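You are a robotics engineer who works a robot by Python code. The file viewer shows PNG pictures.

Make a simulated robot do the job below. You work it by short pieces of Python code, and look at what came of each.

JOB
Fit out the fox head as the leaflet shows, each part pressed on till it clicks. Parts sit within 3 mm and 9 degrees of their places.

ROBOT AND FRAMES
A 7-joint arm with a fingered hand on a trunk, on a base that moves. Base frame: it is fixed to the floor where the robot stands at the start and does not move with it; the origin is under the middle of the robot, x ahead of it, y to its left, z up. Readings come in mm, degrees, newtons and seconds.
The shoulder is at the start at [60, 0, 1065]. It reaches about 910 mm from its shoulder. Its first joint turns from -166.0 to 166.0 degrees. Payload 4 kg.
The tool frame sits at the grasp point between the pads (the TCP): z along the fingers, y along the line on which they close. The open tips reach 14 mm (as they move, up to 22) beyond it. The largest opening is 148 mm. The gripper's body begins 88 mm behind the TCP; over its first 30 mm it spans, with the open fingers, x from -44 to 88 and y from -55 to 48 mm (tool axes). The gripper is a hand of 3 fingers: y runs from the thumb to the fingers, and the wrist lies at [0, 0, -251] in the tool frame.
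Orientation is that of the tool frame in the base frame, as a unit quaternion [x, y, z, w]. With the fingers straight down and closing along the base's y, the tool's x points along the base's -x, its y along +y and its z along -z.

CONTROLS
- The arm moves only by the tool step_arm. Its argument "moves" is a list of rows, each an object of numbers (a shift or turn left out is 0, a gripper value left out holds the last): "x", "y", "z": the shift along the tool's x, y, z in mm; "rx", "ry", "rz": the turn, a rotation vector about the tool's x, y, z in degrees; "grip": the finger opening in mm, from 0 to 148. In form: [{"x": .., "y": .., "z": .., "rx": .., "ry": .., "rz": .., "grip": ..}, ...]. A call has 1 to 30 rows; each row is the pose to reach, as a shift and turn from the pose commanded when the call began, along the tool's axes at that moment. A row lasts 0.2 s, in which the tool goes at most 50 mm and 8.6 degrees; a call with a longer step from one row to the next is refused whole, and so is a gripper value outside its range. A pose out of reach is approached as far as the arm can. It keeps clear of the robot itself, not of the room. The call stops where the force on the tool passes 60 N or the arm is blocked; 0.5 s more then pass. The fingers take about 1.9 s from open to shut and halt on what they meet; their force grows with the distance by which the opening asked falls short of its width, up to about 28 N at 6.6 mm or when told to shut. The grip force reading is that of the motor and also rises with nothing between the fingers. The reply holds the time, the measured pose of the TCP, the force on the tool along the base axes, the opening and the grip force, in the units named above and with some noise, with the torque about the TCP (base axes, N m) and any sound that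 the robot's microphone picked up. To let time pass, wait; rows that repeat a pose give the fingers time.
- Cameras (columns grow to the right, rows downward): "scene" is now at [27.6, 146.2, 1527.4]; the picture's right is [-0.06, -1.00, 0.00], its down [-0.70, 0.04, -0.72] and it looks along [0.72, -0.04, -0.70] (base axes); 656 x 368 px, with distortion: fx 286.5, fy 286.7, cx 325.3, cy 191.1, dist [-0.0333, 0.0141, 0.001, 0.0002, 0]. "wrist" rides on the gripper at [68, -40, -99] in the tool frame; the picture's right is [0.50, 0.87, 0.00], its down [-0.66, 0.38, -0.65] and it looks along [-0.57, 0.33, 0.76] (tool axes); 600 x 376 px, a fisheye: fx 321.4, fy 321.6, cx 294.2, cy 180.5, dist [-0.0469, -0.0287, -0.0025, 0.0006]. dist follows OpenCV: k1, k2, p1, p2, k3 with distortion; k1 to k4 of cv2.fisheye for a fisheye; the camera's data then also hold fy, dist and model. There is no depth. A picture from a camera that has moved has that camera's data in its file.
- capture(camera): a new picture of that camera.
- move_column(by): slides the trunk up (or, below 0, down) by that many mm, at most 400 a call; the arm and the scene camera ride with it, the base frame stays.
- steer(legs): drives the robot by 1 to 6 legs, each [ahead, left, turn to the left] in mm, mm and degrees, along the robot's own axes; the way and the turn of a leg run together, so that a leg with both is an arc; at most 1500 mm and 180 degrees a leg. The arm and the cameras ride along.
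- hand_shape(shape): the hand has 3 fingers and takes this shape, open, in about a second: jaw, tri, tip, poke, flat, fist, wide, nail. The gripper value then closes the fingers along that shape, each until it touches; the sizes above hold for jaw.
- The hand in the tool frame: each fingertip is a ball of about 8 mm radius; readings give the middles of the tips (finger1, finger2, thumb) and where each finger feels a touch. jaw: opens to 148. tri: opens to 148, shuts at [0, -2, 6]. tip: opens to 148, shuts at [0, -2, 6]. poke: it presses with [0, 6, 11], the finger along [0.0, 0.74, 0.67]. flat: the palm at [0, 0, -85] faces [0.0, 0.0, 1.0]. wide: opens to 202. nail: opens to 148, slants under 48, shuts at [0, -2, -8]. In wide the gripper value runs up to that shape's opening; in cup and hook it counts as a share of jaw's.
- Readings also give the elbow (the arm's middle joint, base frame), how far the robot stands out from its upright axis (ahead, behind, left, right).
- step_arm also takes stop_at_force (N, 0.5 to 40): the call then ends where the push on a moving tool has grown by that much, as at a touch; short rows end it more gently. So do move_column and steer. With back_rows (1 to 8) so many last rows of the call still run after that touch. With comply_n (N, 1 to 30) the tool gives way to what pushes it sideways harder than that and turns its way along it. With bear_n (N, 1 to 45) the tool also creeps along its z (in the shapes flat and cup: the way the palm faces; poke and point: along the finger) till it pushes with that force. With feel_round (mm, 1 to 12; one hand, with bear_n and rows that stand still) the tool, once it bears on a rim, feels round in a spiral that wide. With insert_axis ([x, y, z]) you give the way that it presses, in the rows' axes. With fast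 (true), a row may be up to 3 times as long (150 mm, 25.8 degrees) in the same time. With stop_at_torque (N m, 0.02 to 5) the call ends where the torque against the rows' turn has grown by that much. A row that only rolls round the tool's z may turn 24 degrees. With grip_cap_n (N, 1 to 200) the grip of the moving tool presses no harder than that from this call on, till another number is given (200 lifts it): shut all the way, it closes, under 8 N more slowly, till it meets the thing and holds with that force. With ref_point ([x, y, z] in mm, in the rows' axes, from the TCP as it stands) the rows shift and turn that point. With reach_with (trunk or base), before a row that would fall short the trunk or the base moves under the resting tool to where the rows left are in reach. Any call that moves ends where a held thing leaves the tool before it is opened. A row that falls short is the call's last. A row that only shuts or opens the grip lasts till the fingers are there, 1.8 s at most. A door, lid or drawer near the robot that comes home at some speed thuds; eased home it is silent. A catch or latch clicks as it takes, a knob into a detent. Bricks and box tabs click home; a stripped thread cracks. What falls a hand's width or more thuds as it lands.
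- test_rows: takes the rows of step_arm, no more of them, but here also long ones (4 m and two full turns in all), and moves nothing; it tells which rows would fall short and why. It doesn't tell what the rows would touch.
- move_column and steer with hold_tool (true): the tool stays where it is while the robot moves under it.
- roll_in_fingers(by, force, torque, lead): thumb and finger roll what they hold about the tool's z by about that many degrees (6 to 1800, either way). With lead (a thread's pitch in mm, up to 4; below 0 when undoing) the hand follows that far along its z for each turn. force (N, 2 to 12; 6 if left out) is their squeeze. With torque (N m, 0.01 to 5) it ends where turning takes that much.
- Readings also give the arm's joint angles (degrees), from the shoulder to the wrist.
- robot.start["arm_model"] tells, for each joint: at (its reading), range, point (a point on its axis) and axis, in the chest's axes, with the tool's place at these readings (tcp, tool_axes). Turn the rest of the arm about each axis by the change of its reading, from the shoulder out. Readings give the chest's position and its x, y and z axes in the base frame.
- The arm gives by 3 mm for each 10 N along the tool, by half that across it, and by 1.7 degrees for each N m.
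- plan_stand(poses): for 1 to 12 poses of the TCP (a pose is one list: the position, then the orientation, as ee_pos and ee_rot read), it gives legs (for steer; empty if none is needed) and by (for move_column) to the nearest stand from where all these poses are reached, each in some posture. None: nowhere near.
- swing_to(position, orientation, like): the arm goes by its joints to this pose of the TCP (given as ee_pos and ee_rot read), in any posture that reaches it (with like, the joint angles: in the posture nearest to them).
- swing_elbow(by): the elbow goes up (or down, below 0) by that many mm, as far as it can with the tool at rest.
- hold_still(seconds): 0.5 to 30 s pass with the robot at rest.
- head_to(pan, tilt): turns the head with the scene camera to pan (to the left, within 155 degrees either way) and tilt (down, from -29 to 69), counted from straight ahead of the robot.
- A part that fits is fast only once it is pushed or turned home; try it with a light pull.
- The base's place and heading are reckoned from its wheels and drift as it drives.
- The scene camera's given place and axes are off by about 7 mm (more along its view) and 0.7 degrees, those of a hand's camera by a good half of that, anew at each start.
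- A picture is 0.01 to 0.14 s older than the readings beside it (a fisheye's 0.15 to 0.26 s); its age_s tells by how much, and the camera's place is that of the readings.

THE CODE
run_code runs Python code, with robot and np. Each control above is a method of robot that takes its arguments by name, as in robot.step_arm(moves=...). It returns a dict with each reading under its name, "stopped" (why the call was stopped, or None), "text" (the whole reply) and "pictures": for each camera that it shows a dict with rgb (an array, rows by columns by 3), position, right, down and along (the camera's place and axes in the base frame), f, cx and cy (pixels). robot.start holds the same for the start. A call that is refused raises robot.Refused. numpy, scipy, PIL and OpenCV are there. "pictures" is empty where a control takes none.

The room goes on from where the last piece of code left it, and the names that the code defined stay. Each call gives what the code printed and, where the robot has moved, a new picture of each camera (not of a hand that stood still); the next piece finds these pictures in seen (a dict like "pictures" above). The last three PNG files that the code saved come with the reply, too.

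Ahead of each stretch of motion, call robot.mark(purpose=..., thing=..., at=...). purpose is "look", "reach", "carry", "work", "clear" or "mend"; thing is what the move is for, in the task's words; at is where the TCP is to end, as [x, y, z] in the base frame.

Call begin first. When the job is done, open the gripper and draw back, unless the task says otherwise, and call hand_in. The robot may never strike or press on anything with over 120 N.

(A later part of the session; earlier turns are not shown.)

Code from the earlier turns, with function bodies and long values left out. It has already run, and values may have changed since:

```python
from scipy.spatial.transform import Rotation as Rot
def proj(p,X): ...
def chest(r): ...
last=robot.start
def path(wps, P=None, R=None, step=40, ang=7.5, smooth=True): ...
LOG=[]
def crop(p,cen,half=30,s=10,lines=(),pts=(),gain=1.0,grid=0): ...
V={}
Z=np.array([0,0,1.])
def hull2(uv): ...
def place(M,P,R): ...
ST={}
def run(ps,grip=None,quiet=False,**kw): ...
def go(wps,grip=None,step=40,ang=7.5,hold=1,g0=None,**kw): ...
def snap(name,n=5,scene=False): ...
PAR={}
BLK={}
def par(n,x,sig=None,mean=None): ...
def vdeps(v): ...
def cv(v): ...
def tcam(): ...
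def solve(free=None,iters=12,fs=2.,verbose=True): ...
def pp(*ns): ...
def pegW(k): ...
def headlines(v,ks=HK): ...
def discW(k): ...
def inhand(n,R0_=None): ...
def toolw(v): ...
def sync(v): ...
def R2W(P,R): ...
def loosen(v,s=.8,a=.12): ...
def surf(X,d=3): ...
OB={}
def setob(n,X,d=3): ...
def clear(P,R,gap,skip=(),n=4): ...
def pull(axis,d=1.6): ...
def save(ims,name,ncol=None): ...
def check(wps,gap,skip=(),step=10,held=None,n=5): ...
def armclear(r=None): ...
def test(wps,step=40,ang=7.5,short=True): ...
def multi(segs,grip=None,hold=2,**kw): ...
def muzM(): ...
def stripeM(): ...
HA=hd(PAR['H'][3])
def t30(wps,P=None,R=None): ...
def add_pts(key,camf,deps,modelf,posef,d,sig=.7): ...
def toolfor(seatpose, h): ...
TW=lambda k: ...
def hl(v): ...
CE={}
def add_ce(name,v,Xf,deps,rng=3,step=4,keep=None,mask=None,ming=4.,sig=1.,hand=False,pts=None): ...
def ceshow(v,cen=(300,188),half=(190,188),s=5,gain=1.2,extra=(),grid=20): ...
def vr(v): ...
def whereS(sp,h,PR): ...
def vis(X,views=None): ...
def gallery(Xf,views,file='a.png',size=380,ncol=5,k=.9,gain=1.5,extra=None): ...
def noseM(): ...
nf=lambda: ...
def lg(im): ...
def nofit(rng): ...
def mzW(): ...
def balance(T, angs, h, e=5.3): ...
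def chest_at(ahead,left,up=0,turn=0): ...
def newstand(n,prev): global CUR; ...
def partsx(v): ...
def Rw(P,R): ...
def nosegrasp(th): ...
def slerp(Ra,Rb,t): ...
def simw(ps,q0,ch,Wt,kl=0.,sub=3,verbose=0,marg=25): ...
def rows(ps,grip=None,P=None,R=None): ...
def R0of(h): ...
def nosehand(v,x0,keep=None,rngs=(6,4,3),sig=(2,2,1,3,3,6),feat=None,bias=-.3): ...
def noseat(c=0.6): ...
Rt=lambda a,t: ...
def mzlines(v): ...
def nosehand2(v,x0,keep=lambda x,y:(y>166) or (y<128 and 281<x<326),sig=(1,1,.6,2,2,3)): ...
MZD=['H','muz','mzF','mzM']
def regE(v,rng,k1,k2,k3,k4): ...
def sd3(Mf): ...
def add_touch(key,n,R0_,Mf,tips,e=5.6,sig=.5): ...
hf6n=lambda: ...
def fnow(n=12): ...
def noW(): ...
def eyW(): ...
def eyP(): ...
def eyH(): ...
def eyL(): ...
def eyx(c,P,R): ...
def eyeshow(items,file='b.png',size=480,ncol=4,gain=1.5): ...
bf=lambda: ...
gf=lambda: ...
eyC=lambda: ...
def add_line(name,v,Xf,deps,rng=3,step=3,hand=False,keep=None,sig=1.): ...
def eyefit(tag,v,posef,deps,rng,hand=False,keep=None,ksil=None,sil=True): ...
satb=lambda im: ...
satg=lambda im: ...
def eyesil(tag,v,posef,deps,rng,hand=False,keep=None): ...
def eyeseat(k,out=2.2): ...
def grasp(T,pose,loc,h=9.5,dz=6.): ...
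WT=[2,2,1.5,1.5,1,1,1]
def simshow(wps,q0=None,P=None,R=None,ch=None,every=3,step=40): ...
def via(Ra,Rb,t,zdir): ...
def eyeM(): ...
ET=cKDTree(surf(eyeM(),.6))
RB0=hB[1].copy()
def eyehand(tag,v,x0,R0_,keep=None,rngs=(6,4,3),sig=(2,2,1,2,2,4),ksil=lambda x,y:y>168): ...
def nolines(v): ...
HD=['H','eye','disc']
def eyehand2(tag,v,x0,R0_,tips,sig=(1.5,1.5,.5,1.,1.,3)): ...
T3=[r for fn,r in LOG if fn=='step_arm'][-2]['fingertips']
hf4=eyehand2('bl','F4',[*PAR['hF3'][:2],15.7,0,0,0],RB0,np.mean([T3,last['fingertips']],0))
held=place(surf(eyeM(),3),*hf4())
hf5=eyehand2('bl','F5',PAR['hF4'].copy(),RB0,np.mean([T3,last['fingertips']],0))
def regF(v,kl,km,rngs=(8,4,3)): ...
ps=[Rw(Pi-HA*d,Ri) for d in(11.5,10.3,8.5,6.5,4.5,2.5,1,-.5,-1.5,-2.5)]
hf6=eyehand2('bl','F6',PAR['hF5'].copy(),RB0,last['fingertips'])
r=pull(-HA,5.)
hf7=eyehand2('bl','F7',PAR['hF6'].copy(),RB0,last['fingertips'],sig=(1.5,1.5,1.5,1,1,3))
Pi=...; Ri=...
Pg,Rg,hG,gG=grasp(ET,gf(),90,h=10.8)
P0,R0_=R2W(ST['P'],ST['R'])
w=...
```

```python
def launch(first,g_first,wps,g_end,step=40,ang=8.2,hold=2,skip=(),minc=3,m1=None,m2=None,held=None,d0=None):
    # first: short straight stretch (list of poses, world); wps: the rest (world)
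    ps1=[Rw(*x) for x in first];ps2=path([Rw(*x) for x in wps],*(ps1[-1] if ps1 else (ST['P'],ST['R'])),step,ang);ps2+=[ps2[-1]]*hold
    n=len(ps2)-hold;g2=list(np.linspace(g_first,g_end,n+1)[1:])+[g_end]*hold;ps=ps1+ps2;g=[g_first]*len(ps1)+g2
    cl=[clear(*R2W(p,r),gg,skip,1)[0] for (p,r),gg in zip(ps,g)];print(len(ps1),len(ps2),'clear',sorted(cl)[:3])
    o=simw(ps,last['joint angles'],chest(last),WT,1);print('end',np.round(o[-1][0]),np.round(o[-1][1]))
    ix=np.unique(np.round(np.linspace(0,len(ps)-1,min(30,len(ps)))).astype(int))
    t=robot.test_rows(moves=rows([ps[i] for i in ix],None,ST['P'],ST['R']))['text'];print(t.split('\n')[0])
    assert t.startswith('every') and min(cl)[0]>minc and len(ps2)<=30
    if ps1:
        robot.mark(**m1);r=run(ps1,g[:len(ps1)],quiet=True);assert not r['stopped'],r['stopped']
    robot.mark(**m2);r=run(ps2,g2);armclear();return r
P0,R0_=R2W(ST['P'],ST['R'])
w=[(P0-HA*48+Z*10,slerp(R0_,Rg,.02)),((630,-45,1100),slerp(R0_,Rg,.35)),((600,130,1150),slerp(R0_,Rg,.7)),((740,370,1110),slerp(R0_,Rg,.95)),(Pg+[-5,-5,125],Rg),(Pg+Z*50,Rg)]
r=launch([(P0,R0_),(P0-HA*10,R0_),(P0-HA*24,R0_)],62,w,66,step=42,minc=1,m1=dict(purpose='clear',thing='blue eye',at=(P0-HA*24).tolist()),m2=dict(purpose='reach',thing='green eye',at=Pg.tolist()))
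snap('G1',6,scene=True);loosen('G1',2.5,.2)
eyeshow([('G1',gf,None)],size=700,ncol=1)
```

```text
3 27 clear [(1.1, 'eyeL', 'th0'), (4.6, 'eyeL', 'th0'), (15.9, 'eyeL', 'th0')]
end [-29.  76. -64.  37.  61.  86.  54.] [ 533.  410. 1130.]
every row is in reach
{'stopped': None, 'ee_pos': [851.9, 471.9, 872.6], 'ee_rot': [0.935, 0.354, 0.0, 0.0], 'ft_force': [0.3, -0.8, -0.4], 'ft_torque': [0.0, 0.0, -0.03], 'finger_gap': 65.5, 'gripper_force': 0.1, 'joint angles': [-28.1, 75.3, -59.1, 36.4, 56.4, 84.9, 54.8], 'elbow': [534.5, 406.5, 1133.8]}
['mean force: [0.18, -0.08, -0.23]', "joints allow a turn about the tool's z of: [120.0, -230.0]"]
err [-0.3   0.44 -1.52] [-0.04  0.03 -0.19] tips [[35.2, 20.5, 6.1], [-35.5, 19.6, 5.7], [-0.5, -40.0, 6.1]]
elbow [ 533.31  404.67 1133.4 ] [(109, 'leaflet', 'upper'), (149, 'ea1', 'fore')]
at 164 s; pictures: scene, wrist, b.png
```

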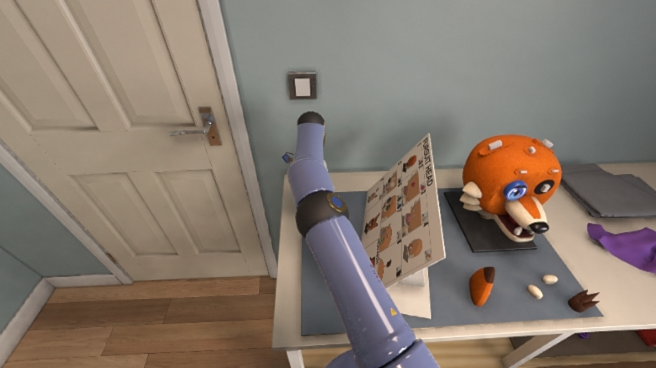

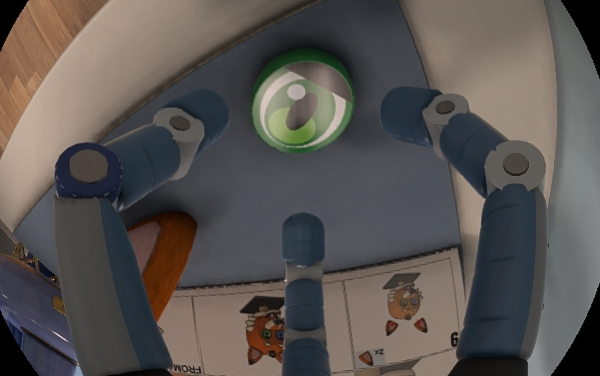

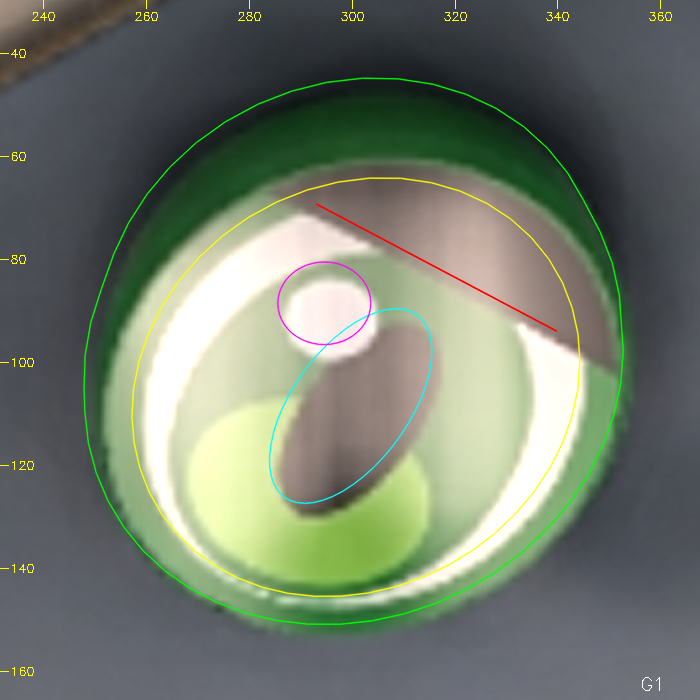

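```python
add_pts('eyc',lambda:cv('G1'),vdeps('G1'),eyC,gf,{0:(301.3,111),1:(295.8,91.5)},1.);solve(['vG1'],verbose=False);del BLK['eyc']
for rng in(3,2):
    eyefit('gr1','G1',gf,['gr1'],rng,sil=False);eyesil('gr1','G1',gf,['gr1'],3,keep=lambda x,y:y<85)
    solve(['gr1','vG1'])
pp('gr1','vG1');vr('G1')
sync('G1');setob('gr1',place(eyeM(),*gf()),2)
Pg,Rg,hG,gG=grasp(ET,gf(),90,h=11.)
w=[Rw(Pg+Z*9,Rg)];w2=[Rw(Pg,Rg)]
assert check(w+w2,64,step=4)>0
robot.mark(purpose='reach',thing='green eye',at=Pg.tolist())
r=multi([(w,20),(w2,4)],grip=64,hold=2)
snap('G2',6);loosen('G2',2.5,.2);PAR['vG2'][:]=PAR['vG1']*.5
for rng in(7,5,3):
    eyefit('gr1','G2',gf,['gr1'],rng,sil=False);solve(['vG2'],verbose=False)
P3,R3=toolw('G2');print('in hand',R3.T@(gf()[0]-P3),'wanted',hG[0]);pp('vG2');vr('G2')
eyeshow([('G1',gf,None),('G2',gf,None)],size=700,ncol=2)
```

```text
cost 33.8 iters 2 N 9
cost 33.6 iters 1 N 9
gr1 [849.8  472.82  42.01] +- [0.06 0.06 0.4 ]
vG1 [-0.72 -1.07 -1.83 -0.01 -0.04  0.01] +- [0.55 0.55 0.52 0.19 0.19 0.19]
{'ce_eyWgr1_G1': 0.1, 'ce_eyPgr1_G1': 0.2, 'ce_eyHgr1_G1': 0.2, 'ce_eyLgr1_G1': 0.2, 'ce_eySgr1_G1': 0.2}
13 [(2.0, 'mat', 'f10', 12), (3.6, 'gr1', 'f10', 12), (83.3, 'ea1', 'f21', 12), (112.0, 'leaflet', 'f21', 12), (389.3, 'skull', 'f21', 0)]
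{'stopped': None, 'ee_pos': [854.0, 467.1, 826.2], 'ee_rot': [0.934, 0.359, 0.0, 0.0], 'ft_force': [0.1, 0.6, 0.2], 'ft_torque': [-0.02, 0.01, 0.02], 'finger_gap': 65.5, 'gripper_force': 0.1, 'joint angles': [-28.5, 79.0, -59.4, 38.2, 58.8, 80.9, 52.9], 'elbow': [536.8, 412.0, 1111.9]}
['mean force: [0.12, -0.07, -0.52]', "joints allow a turn about the tool's z of: [120.0, -230.0]"]
err [ 1.5  -3.34  0.57] [ 0.03 -0.01  0.03] tips [[35.2, 20.5, 6.1], [-35.5, 19.6, 5.7], [-0.5, -40.0, 6.1]]
in hand [-0.68 -3.06 18.2 ] wanted [ 0.01 -1.38 17.  ]
vG2 [ 0.49 -0.35 -1.46 -0.02 -0.    0.01] +- [0.4  0.4  0.39 0.19 0.19 0.18]
{'ce_eyWgr1_G2': 0.1, 'ce_eyPgr1_G2': 0.1, 'ce_eyHgr1_G2': 0.2, 'ce_eyLgr1_G2': 0.1}
at 166 s; pictures: scene, wrist, b.png
```

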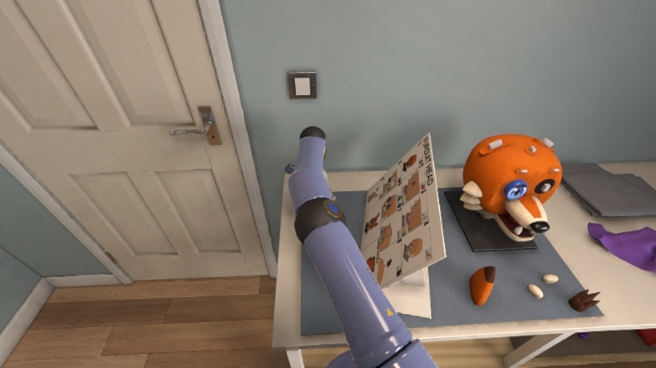

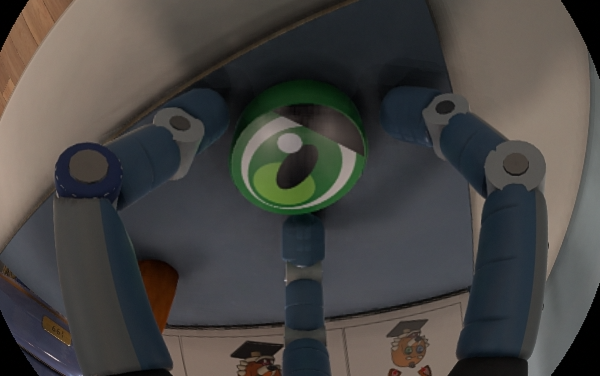

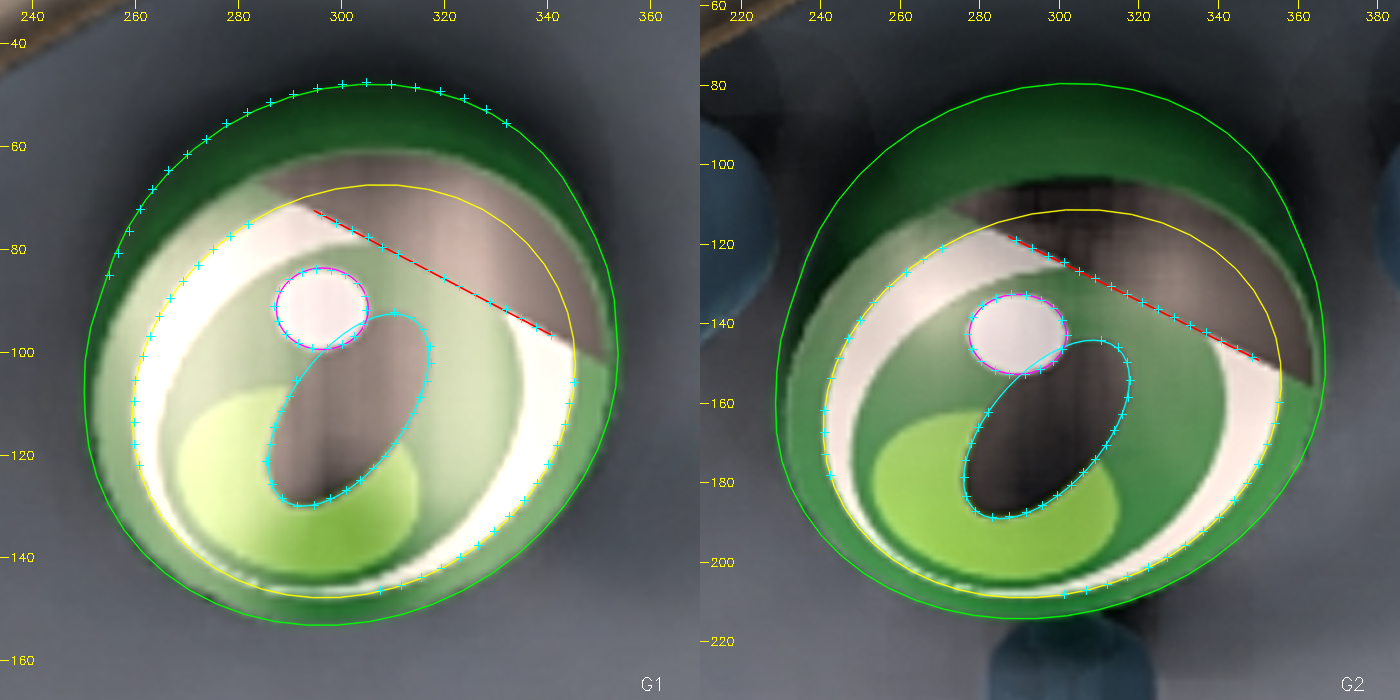

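```python
sync('G2')
P2,R2=Rw(Pg-Z*.4,Rg)
r=run([(P2,R2)]*4,[62,59,35,35],grip_cap_n=10);print(r['touch'])
snap('G3',6)
RG0=hG[1].copy();TG=r['fingertips']
hf=eyehand2('gr','G3',[0,-1.4,16.3,0,0,0],RG0,TG,sig=(1.5,1.5,.8,1,1,3))
del OB['gr1']
hG=hf();held=place(surf(eyeM(),4),*hG)
Pi,Ri=toolfor(eyeseat('eyeR',2),hG);P0,R0_=R2W(ST['P'],ST['R'])
print(np.degrees(Rot.from_matrix(Ri@R0_.T).as_rotvec()))
for k,(p1,p2,p3) in dict(a=((740,370,1115),(620,130,1150),(640,-80,1090)),b=((760,370,1115),(680,130,1150),(660,-80,1090))).items():
    w=[(P0+[-4,-2,110],R0_),(p1,slerp(R0_,Ri,.12)),(p2,slerp(R0_,Ri,.42)),(p3,slerp(R0_,Ri,.8)),(Pi-HA*75+Z*12,slerp(R0_,Ri,.97)),(Pi-HA*25,Ri),(Pi,Ri)]
    print(k);simshow([Rw(*x) for x in w]);check([Rw(*x) for x in w[:6]],54,held=held,n=7);t30([Rw(*x) for x in w])
```

```text
{'stopped': None, 'ee_pos': [852.8, 470.0, 825.0], 'ee_rot': [0.934, 0.359, 0.0, 0.0], 'ft_force': [-0.7, 0.2, -0.2], 'ft_torque': [0.01, 0.02, 0.01], 'finger_gap': 50.6, 'gripper_force': 9.8, 'joint angles': [-29.1, 78.8, -59.4, 39.3, 58.8, 80.4, 52.5], 'elbow': [530.8, 414.0, 1109.2]}
['mean force: [0.25, 0.1, 0.1]', 'touch: [[23.8, 12.3, 5.0], [-22.7, 12.8, 5.5], [0.8, -27.0, 6.6]]', "joints allow a turn about the tool's z of: [120.0, -230.0]"]
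err [-0.57 -1.19  0.13] [0.05 0.07 0.1 ] tips [[27.7, 16.8, 5.3], [-27.2, 16.6, 4.9], [0.1, -33.0, 6.0]]
[[23.8, 12.3, 5.0], [-22.7, 12.8, 5.5], [0.8, -27.0, 6.6]]
hG3 [ 0.17 -1.47 16.43  0.38  0.19  0.18] +- [0.27 0.2  0.3  0.47 0.48 0.48]
{'touch_G3': 0.5, 'ce_eyWgr_G3': 0.2, 'ce_eyPgr_G3': 0.2, 'ce_eyHgr_G3': 0.2, 'ce_eyLgr_G3': 0.2}
tips [5.23 5.02 5.72]
[ 38.81 -82.15 -26.03]
a
    1 [849. 469. 903.] [-29.  73. -61.  37.  57.  88.  54.] [ 530.  406. 1147.] 
    4 [ 808.  432. 1003.] [-40.  57. -68.  62.  53.  85.  43.] [ 466.  428. 1237.] 
    7 [ 753.  380. 1094.] [-52.  42. -78.  79.  47.  83.  37.] [ 395.  415. 1311.] 
    10 [ 700.  288. 1127.] [-70.  27. -98. 101.  42.  70.  27.] [ 316.  371. 1367.] 
    13 [ 647.  183. 1142.] [ -82.   24. -128.  117.   50.   67.    5.] [ 278.  350. 1381.] 
    16 [ 626.   74. 1134.] [ -75.   13. -138.  123.   62.   64.  -18.] [ 281.  277. 1399.] 
    19 [ 637.  -40. 1101.] [ -69.  -14. -136.  120.   72.   57.  -39.] [ 252.  120. 1384.] 
    22 [ 680. -132. 1051.] [ -72.  -44. -135.  107.   78.   51.  -53.] [ 235.  -22. 1288.] 
    25 [ 776. -149. 1017.] [ -82.  -62. -131.   94.   84.   45.  -61.] [ 282.  -77. 1200.] 
101 [(8.6, 'Hmuzzle', 'held', 100), (11.5, 'mat', 'f10', 0), (15.5, 'muzzle', 'f20', 100), (17.9, 'Hpeg_eyeR', 'held', 100), (23.4, 'eyeL', 'th0', 100), (25.4, 'Hpeg_muz', 'held', 100), (27.5, 'nose', 'th1', 100)]
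30 every row is in reach
b
    0 [851. 470. 864.] [-29.  76. -60.  39.  58.  84.  53.] [ 531.  411. 1130.] 
    3 [829. 447. 974.] [-35.  63. -65.  51.  55.  88.  48.] [ 496.  420. 1205.] 
    6 [ 783.  394. 1071.] [-45.  47. -74.  71.  50.  85.  39.] [ 429.  417. 1285.] 
    9 [ 741.  310. 1124.] [-56.  33. -86.  91.  46.  75.  29.] [ 363.  384. 1346.] 
    12 [ 703.  198. 1140.] [ -66.   21. -106.  107.   48.   64.   13.] [ 313.  330. 1383.] 
    15 [ 676.   85. 1137.] [ -65.    9. -118.  116.   59.   58.  -10.] [ 292.  257. 1400.] 
    18 [ 665.  -29. 1104.] [ -63.  -18. -123.  118.   67.   48.  -33.] [ 242.  104. 1378.] 
    21 [ 686. -129. 1053.] [ -68.  -47. -129.  107.   74.   46.  -51.] [ 220.  -30. 1277.] 
    24 [ 776. -149. 1017.] [ -80.  -65. -127.   94.   81.   41.  -60.] [ 272.  -82. 1189.] 
97 [(8.6, 'Hmuzzle', 'held', 96), (11.6, 'mat', 'f10', 0), (15.5, 'muzzle', 'f20', 96), (17.9, 'Hpeg_eyeR', 'held', 96), (23.4, 'eyeL', 'th0', 96), (25.4, 'Hpeg_muz', 'held', 96), (27.5, 'nose', 'th1', 96)]
30 every row is in reach
at 168 s; pictures: scene, wrist
```

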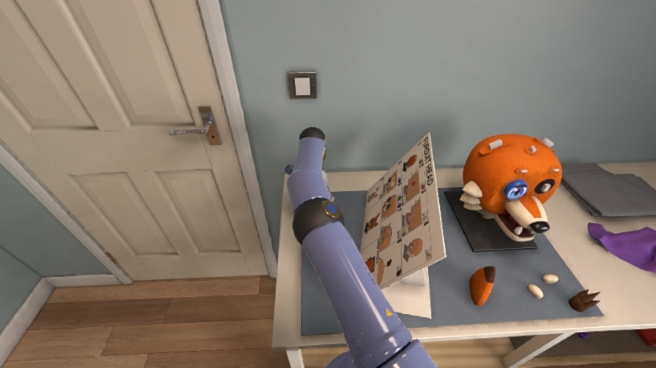

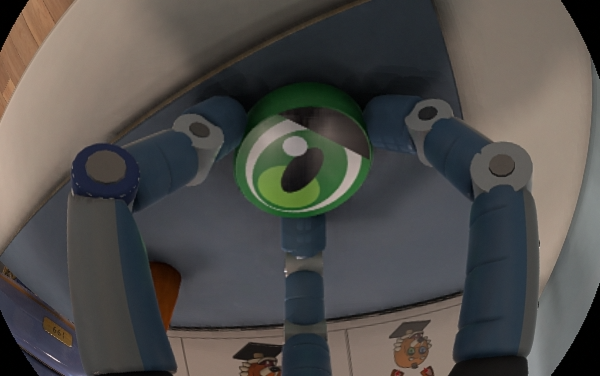

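```python
def carry(wa,stepa,wb,stepb,wc=(),stepc=10,gap=50,held=None,skip=(),minc=3,m=None,ang=8.2):
    ps=path([Rw(*x) for x in wa],ST['P'],ST['R'],stepa,8,False) if wa else []
    ps+=path([Rw(*x) for x in wb],*(ps[-1] if ps else (ST['P'],ST['R'])),stepb,ang)
    if wc: ps+=path([Rw(*x) for x in wc],*ps[-1],stepc,4,False)
    ps+=[ps[-1]]*2
    c=check([Rw(*x) for x in list(wa)+list(wb)+list(wc)],gap,skip=skip,held=held,n=6)
    o=simw(ps,last['joint angles'],chest(last),WT,1);print(len(ps),'end',np.round(o[-1][0]),np.round(o[-1][1]))
    ix=np.unique(np.round(np.linspace(0,len(ps)-1,min(30,len(ps)))).astype(int))
    t=robot.test_rows(moves=rows([ps[i] for i in ix],None,ST['P'],ST['R']))['text'];print(t.split('\n')[0])
    assert t.startswith('every') and c>minc
    robot.mark(**m)
    if len(ps)>30:
        k=len(ps)-30;r=run(ps[:k],quiet=True);assert not r['stopped'];ps=ps[k:]
    r=run(ps);print(r.get('touch'));armclear();return r
wb=[(P0+[-4,-2,110],R0_),((760,370,1115),slerp(R0_,Ri,.12)),((680,130,1150),slerp(R0_,Ri,.42)),((660,-80,1090),slerp(R0_,Ri,.8)),(Pi-HA*80+Z*14,slerp(R0_,Ri,.97)),(Pi-HA*32+Z*2,Ri)]
r=carry([(P0+Z*22,R0_)],11,wb,44,[(Pi-HA*16,Ri)],9,54,held,m=dict(purpose='carry',thing='green eye',at=Pi.tolist()))
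snap('G4',6,scene=True);loosen('G4',3,.25)
hf4=eyehand2('gr','G4',PAR['hG3'].copy(),RG0,np.mean([TG,r['fingertips']],0))
eL=lambda:eyeseat('eyeL',1.8)
save([crop(V['G4']['p'],(300,188),(300,188),3.2,mzlines('G4')[:1]+nolines('G4')+headlines('G4',['eyeR','brL','brR','tuft'])+eyx(cv('G4'),*eL())+eyx(tcam(),*hf4()),grid=20,gain=1.3)],'a.png',1)
```

```text
99 [(7.8, 'Hmuzzle', 'held', 98), (8.9, 'Hpeg_eyeR', 'held', 98), (11.5, 'mat', 'f10', 0), (14.2, 'muzzle', 'f20', 98), (18.3, 'eyeL', 'th0', 98), (18.6, 'Hskull', 'held', 98)]
28 end [ -77.  -64. -127.   96.   80.   42.  -60.] [ 260.  -81. 1193.]
every row is in reach
{'stopped': None, 'ee_pos': [762.0, -156.7, 1017.9], 'ee_rot': [0.706, 0.057, 0.704, -0.051], 'ft_force': [0.9, 0.2, 0.1], 'ft_torque': [0.0, 0.01, 0.03], 'finger_gap': 50.1, 'gripper_force': 9.8, 'joint angles': [-76.4, -65.8, -125.1, 94.5, 76.4, 40.7, -58.3], 'elbow': [256.0, -87.9, 1185.4]}
['mean force: [-0.12, -0.25, 0.39]', 'touch: [[25.1, 13.1, 5.0], [-23.2, 12.4, 5.3], [0.7, -27.1, 6.0]]', "joints allow a turn about the tool's z of: [230.0, -130.0]"]
err [ 1.81 -3.83  0.35] [-0.29  0.02  0.19] tips [[27.7, 16.8, 5.3], [-27.2, 16.3, 4.4], [0.1, -33.0, 6.0]]
[[25.1, 13.1, 5.0], [-23.2, 12.4, 5.3], [0.7, -27.1, 6.0]]
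elbow [ 255.55  -86.24 1184.69] [(99, 'tuft', 'fore'), (131, 'nose', 'fore')]
hG4 [ 0.73 -1.5  16.29  0.03 -0.4   0.23] +- [0.26 0.19 0.27 0.47 0.49 0.47]
{'touch_G4': 0.7, 'ce_eyWgr_G4': 0.1, 'ce_eyPgr_G4': 0.1, 'ce_eyHgr_G4': 0.2, 'ce_eyLgr_G4': 0.1}
tips [4.77 5.49 5.67]
at 173 s; pictures: scene, wrist, a.png
```

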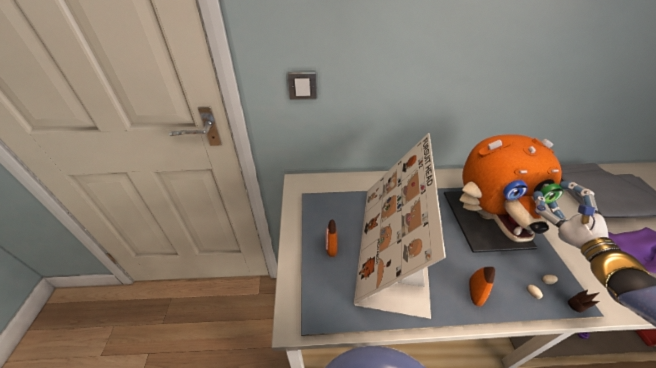

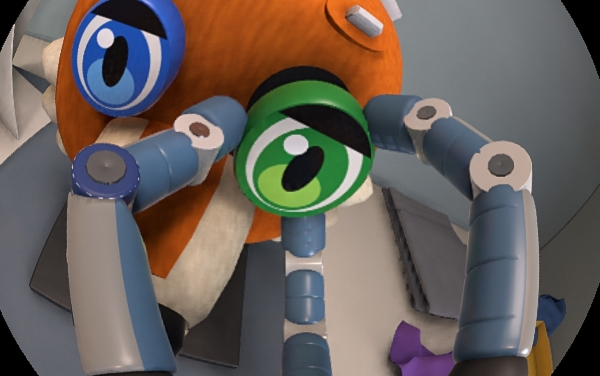

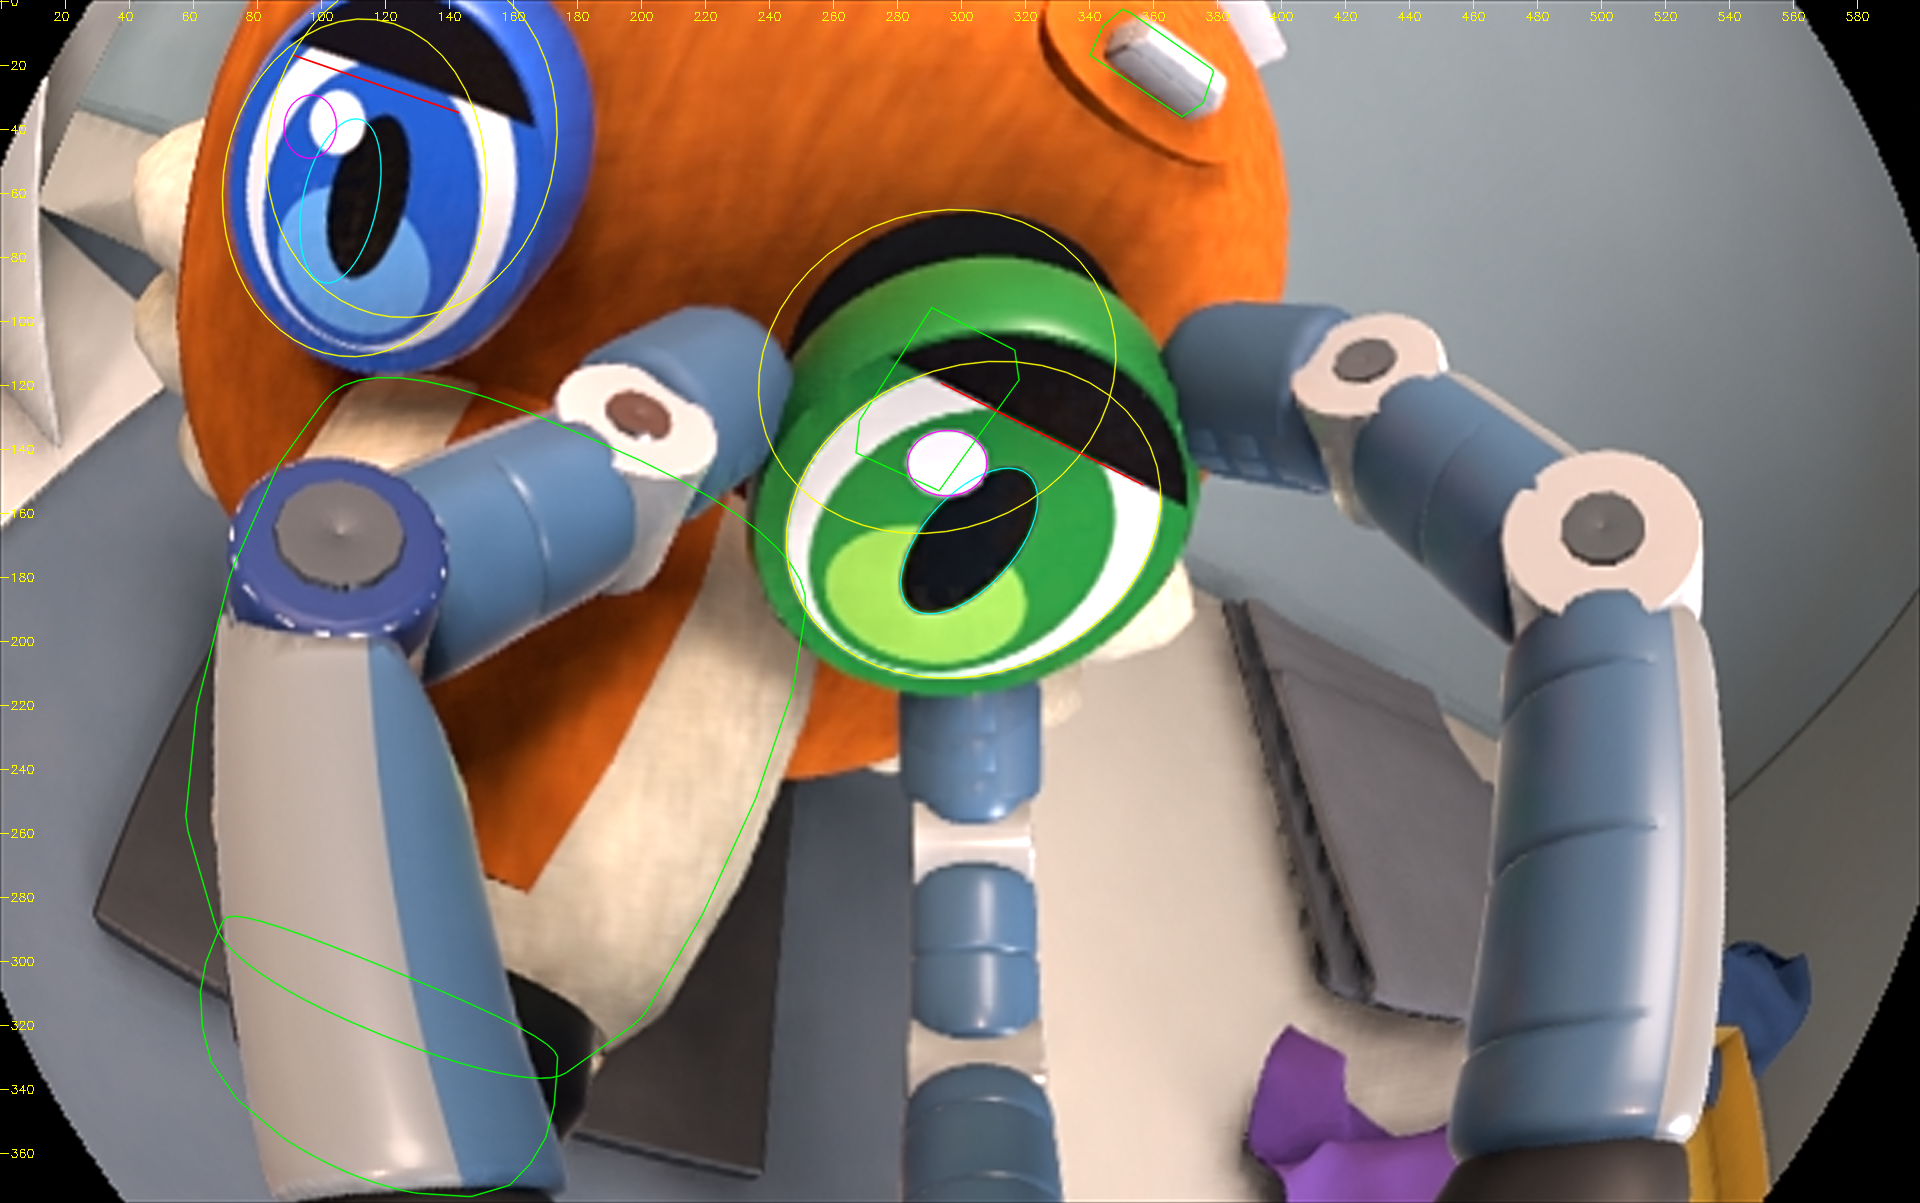

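```python
par('blF',[0.2,0,1.8],[.3,.3,.8])
def eL():
    P,R=eyeseat('eyeL',0);return P+R@PAR['blF'],R
def regG(v,pup,hl_,stripe,kd,km):
    add_pts('eyc',lambda:cv(v),vdeps(v),eyC,eL,{0:pup,1:hl_},1.)
    if stripe: add_pts('mzS_'+v,lambda:cv(v),vdeps(v)+MZD+['mzS'],stripeM,mzW,{1:stripe},1.)
    solve(['v'+v],verbose=False);del BLK['eyc']
    for rng in(4,3):
        eyefit('blF',v,eL,['H','eye','blF'],rng,sil=False)
        if kd: add_ce('discR',v,lambda:discW('eyeR'),HD,rng,5,kd)
        add_ce('muz',v,lambda:place(muzM(),*mzW()),MZD,rng,6,km,sig=1.5)
        solve(['v'+v,'blF'],verbose=False)
    pp('v'+v,'blF');vr(v)
regG('G4',(114.5,61),(105,38),(165,278),lambda x,y:y<82,lambda x,y:x>200 and y>215)
whereS(eyeseat('eyeR',2.),hf4(),toolw('G4'))
save([ceshow('G4',(240,188),(190,188),4,extra=[hull2(proj(cv('G4'),pegW('brR')))[0]])],'a.png')
```

```text
vG4 [-2.98  0.99 -3.04  0.    0.02  0.11] +- [0.44 0.55 0.41 0.22 0.19 0.14]
blF [0.3  0.19 2.2 ] +- [0.24 0.18 0.45]
{'touch_G4': 0.7, 'ce_eyWgr_G4': 0.1, 'ce_eyPgr_G4': 0.1, 'ce_eyHgr_G4': 0.2, 'ce_eyLgr_G4': 0.1, 'mzS_G4': 0.9, 'ce_eyWblF_G4': 0.1, 'ce_eyPblF_G4': 0.1, 'ce_eyHblF_G4': 0.2, 'ce_eyLblF_G4': 0.1, 'ce_discR_G4': 0.2, 'ce_muz_G4': 0.3}
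part in seat frame [ 0.48 -0.84 17.88] rot [-0.23  0.6   0.16]
at 173 s; pictures: a.png
```

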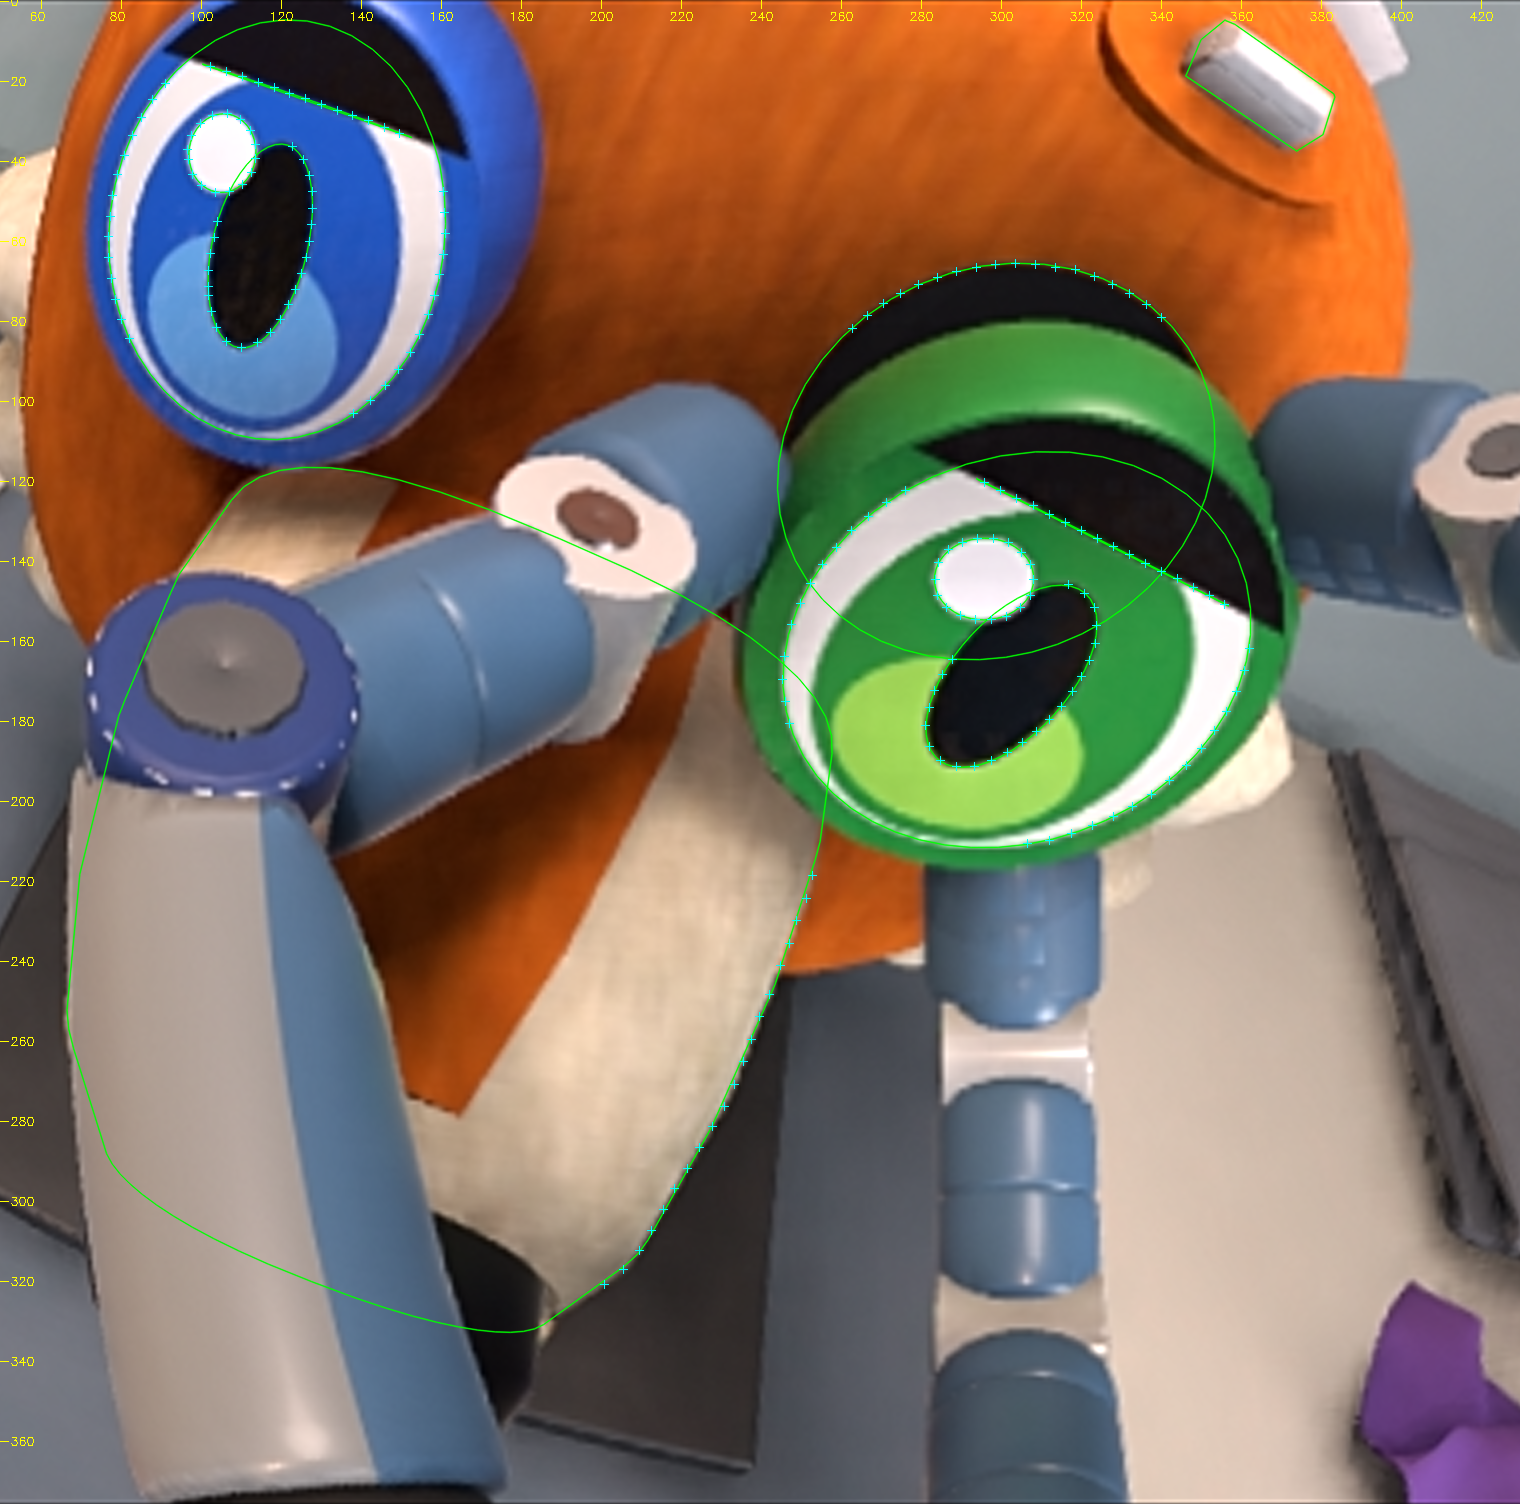

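```python
sync('G4'); Pi,Ri=toolfor(eyeseat('eyeR',2.),hf4())
print(Pi, Rw(Pi,Ri)[0])
robot.mark(purpose='work',thing='green eye',at=[float(x) for x in Rw(Pi,Ri)[0]])
r=run([Rw(Pi-HA*d,Ri) for d in (15,12.5,10.3,8.5,6.5,4.5,2.5,1,-.5,-1.5,-2.5)],stop_at_force=7)
print(r['text'] if isinstance(r,dict) else r)
```

```text
[ 776.38 -148.91 1016.52] [ 776.56 -149.06 1016.52]
{'stopped': None, 'ee_pos': [780.2, -150.5, 1016.8], 'ee_rot': [0.702, 0.054, 0.708, -0.055], 'ft_force': [-2.9, -2.0, 1.0], 'ft_torque': [0.03, 0.0, 0.06], 'finger_gap': 50.8, 'gripper_force': 10.2, 'joint angles': [-78.5, -67.5, -124.2, 92.8, 77.1, 39.3, -58.7], 'elbow': [263.9, -88.2, 1175.0]}
['touch: [[24.6, 13.2, 5.5], [-21.9, 11.9, 5.3], [0.9, -27.9, 5.8]]', "joints allow a turn about the tool's z of: [230.0, -130.0]", 'heard: snap']
err [ 0.62 -1.86  0.43] [ 0.31  0.02 -0.13] tips [[29.5, 16.2, 4.5], [-26.7, 14.9, 5.2], [0.1, -33.0, 6.0]]
time_s: 175.8
ee_pos: [780.2, -150.5, 1016.8]
ee_rot: [0.702, 0.054, 0.708, -0.055]
ft_force: [-2.9, -2.0, 1.0]
ft_torque: [0.03, 0.0, 0.06]
finger_gap: 50.8
gripper_force: 10.2
shape: jaw
fingertips: [[29.5, 16.2, 4.5], [-26.7, 14.9, 5.2], [0.1, -33.0, 6.0]]
touch: [[24.6, 13.2, 5.5], [-21.9, 11.9, 5.3], [0.9, -27.9, 5.8]]
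joint angles: [-78.5, -67.5, -124.2, 92.8, 77.1, 39.3, -58.7]
elbow: [263.9, -88.2, 1175.0]
joints allow a turn about the tool's z of: [230.0, -130.0]
trunk travel left (down, up): [-500.0, 90.0]
robot x, y, heading: [191.4, 221.7, 9.1]
stands out: [539.0, 348.0, 328.0, 514.0]
chest position: [192.4, 221.6, 1066.0]
chest axes: [[0.9878, 0.1559, 0.0005], [-0.1559, 0.9878, 0.0002], [-0.0004, -0.0002, 1.0]]
head pan, tilt: [-3.2, 44.2]
heard: snap
at 176 s; pictures: scene, wrist
```

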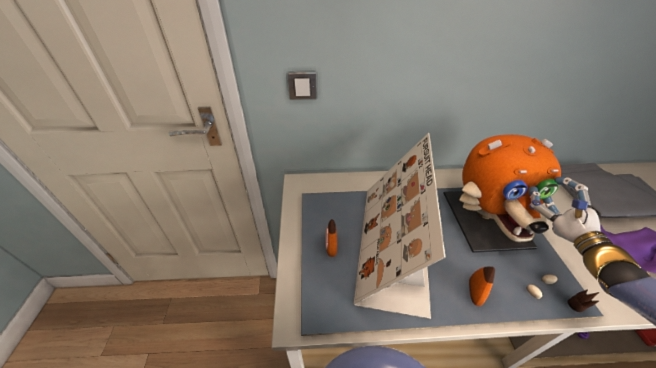

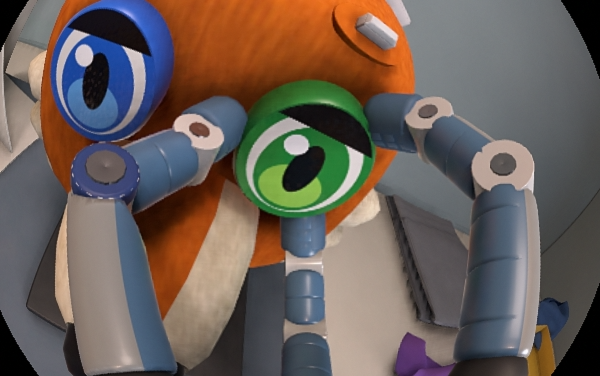

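```python
snap('G5',2,False)
r=pull(-HA,5.)
import inspect
```

```text
pull force along the axis -2.3 F [ 2.53 -1.26  1.55] stopped None ['touch: [[24.8, 12.8, 5.4], [-21.7, 11.7, 5.2], [0.7, -27.5, 5.7]]']
at 177 s; pictures: scene, wrist
```

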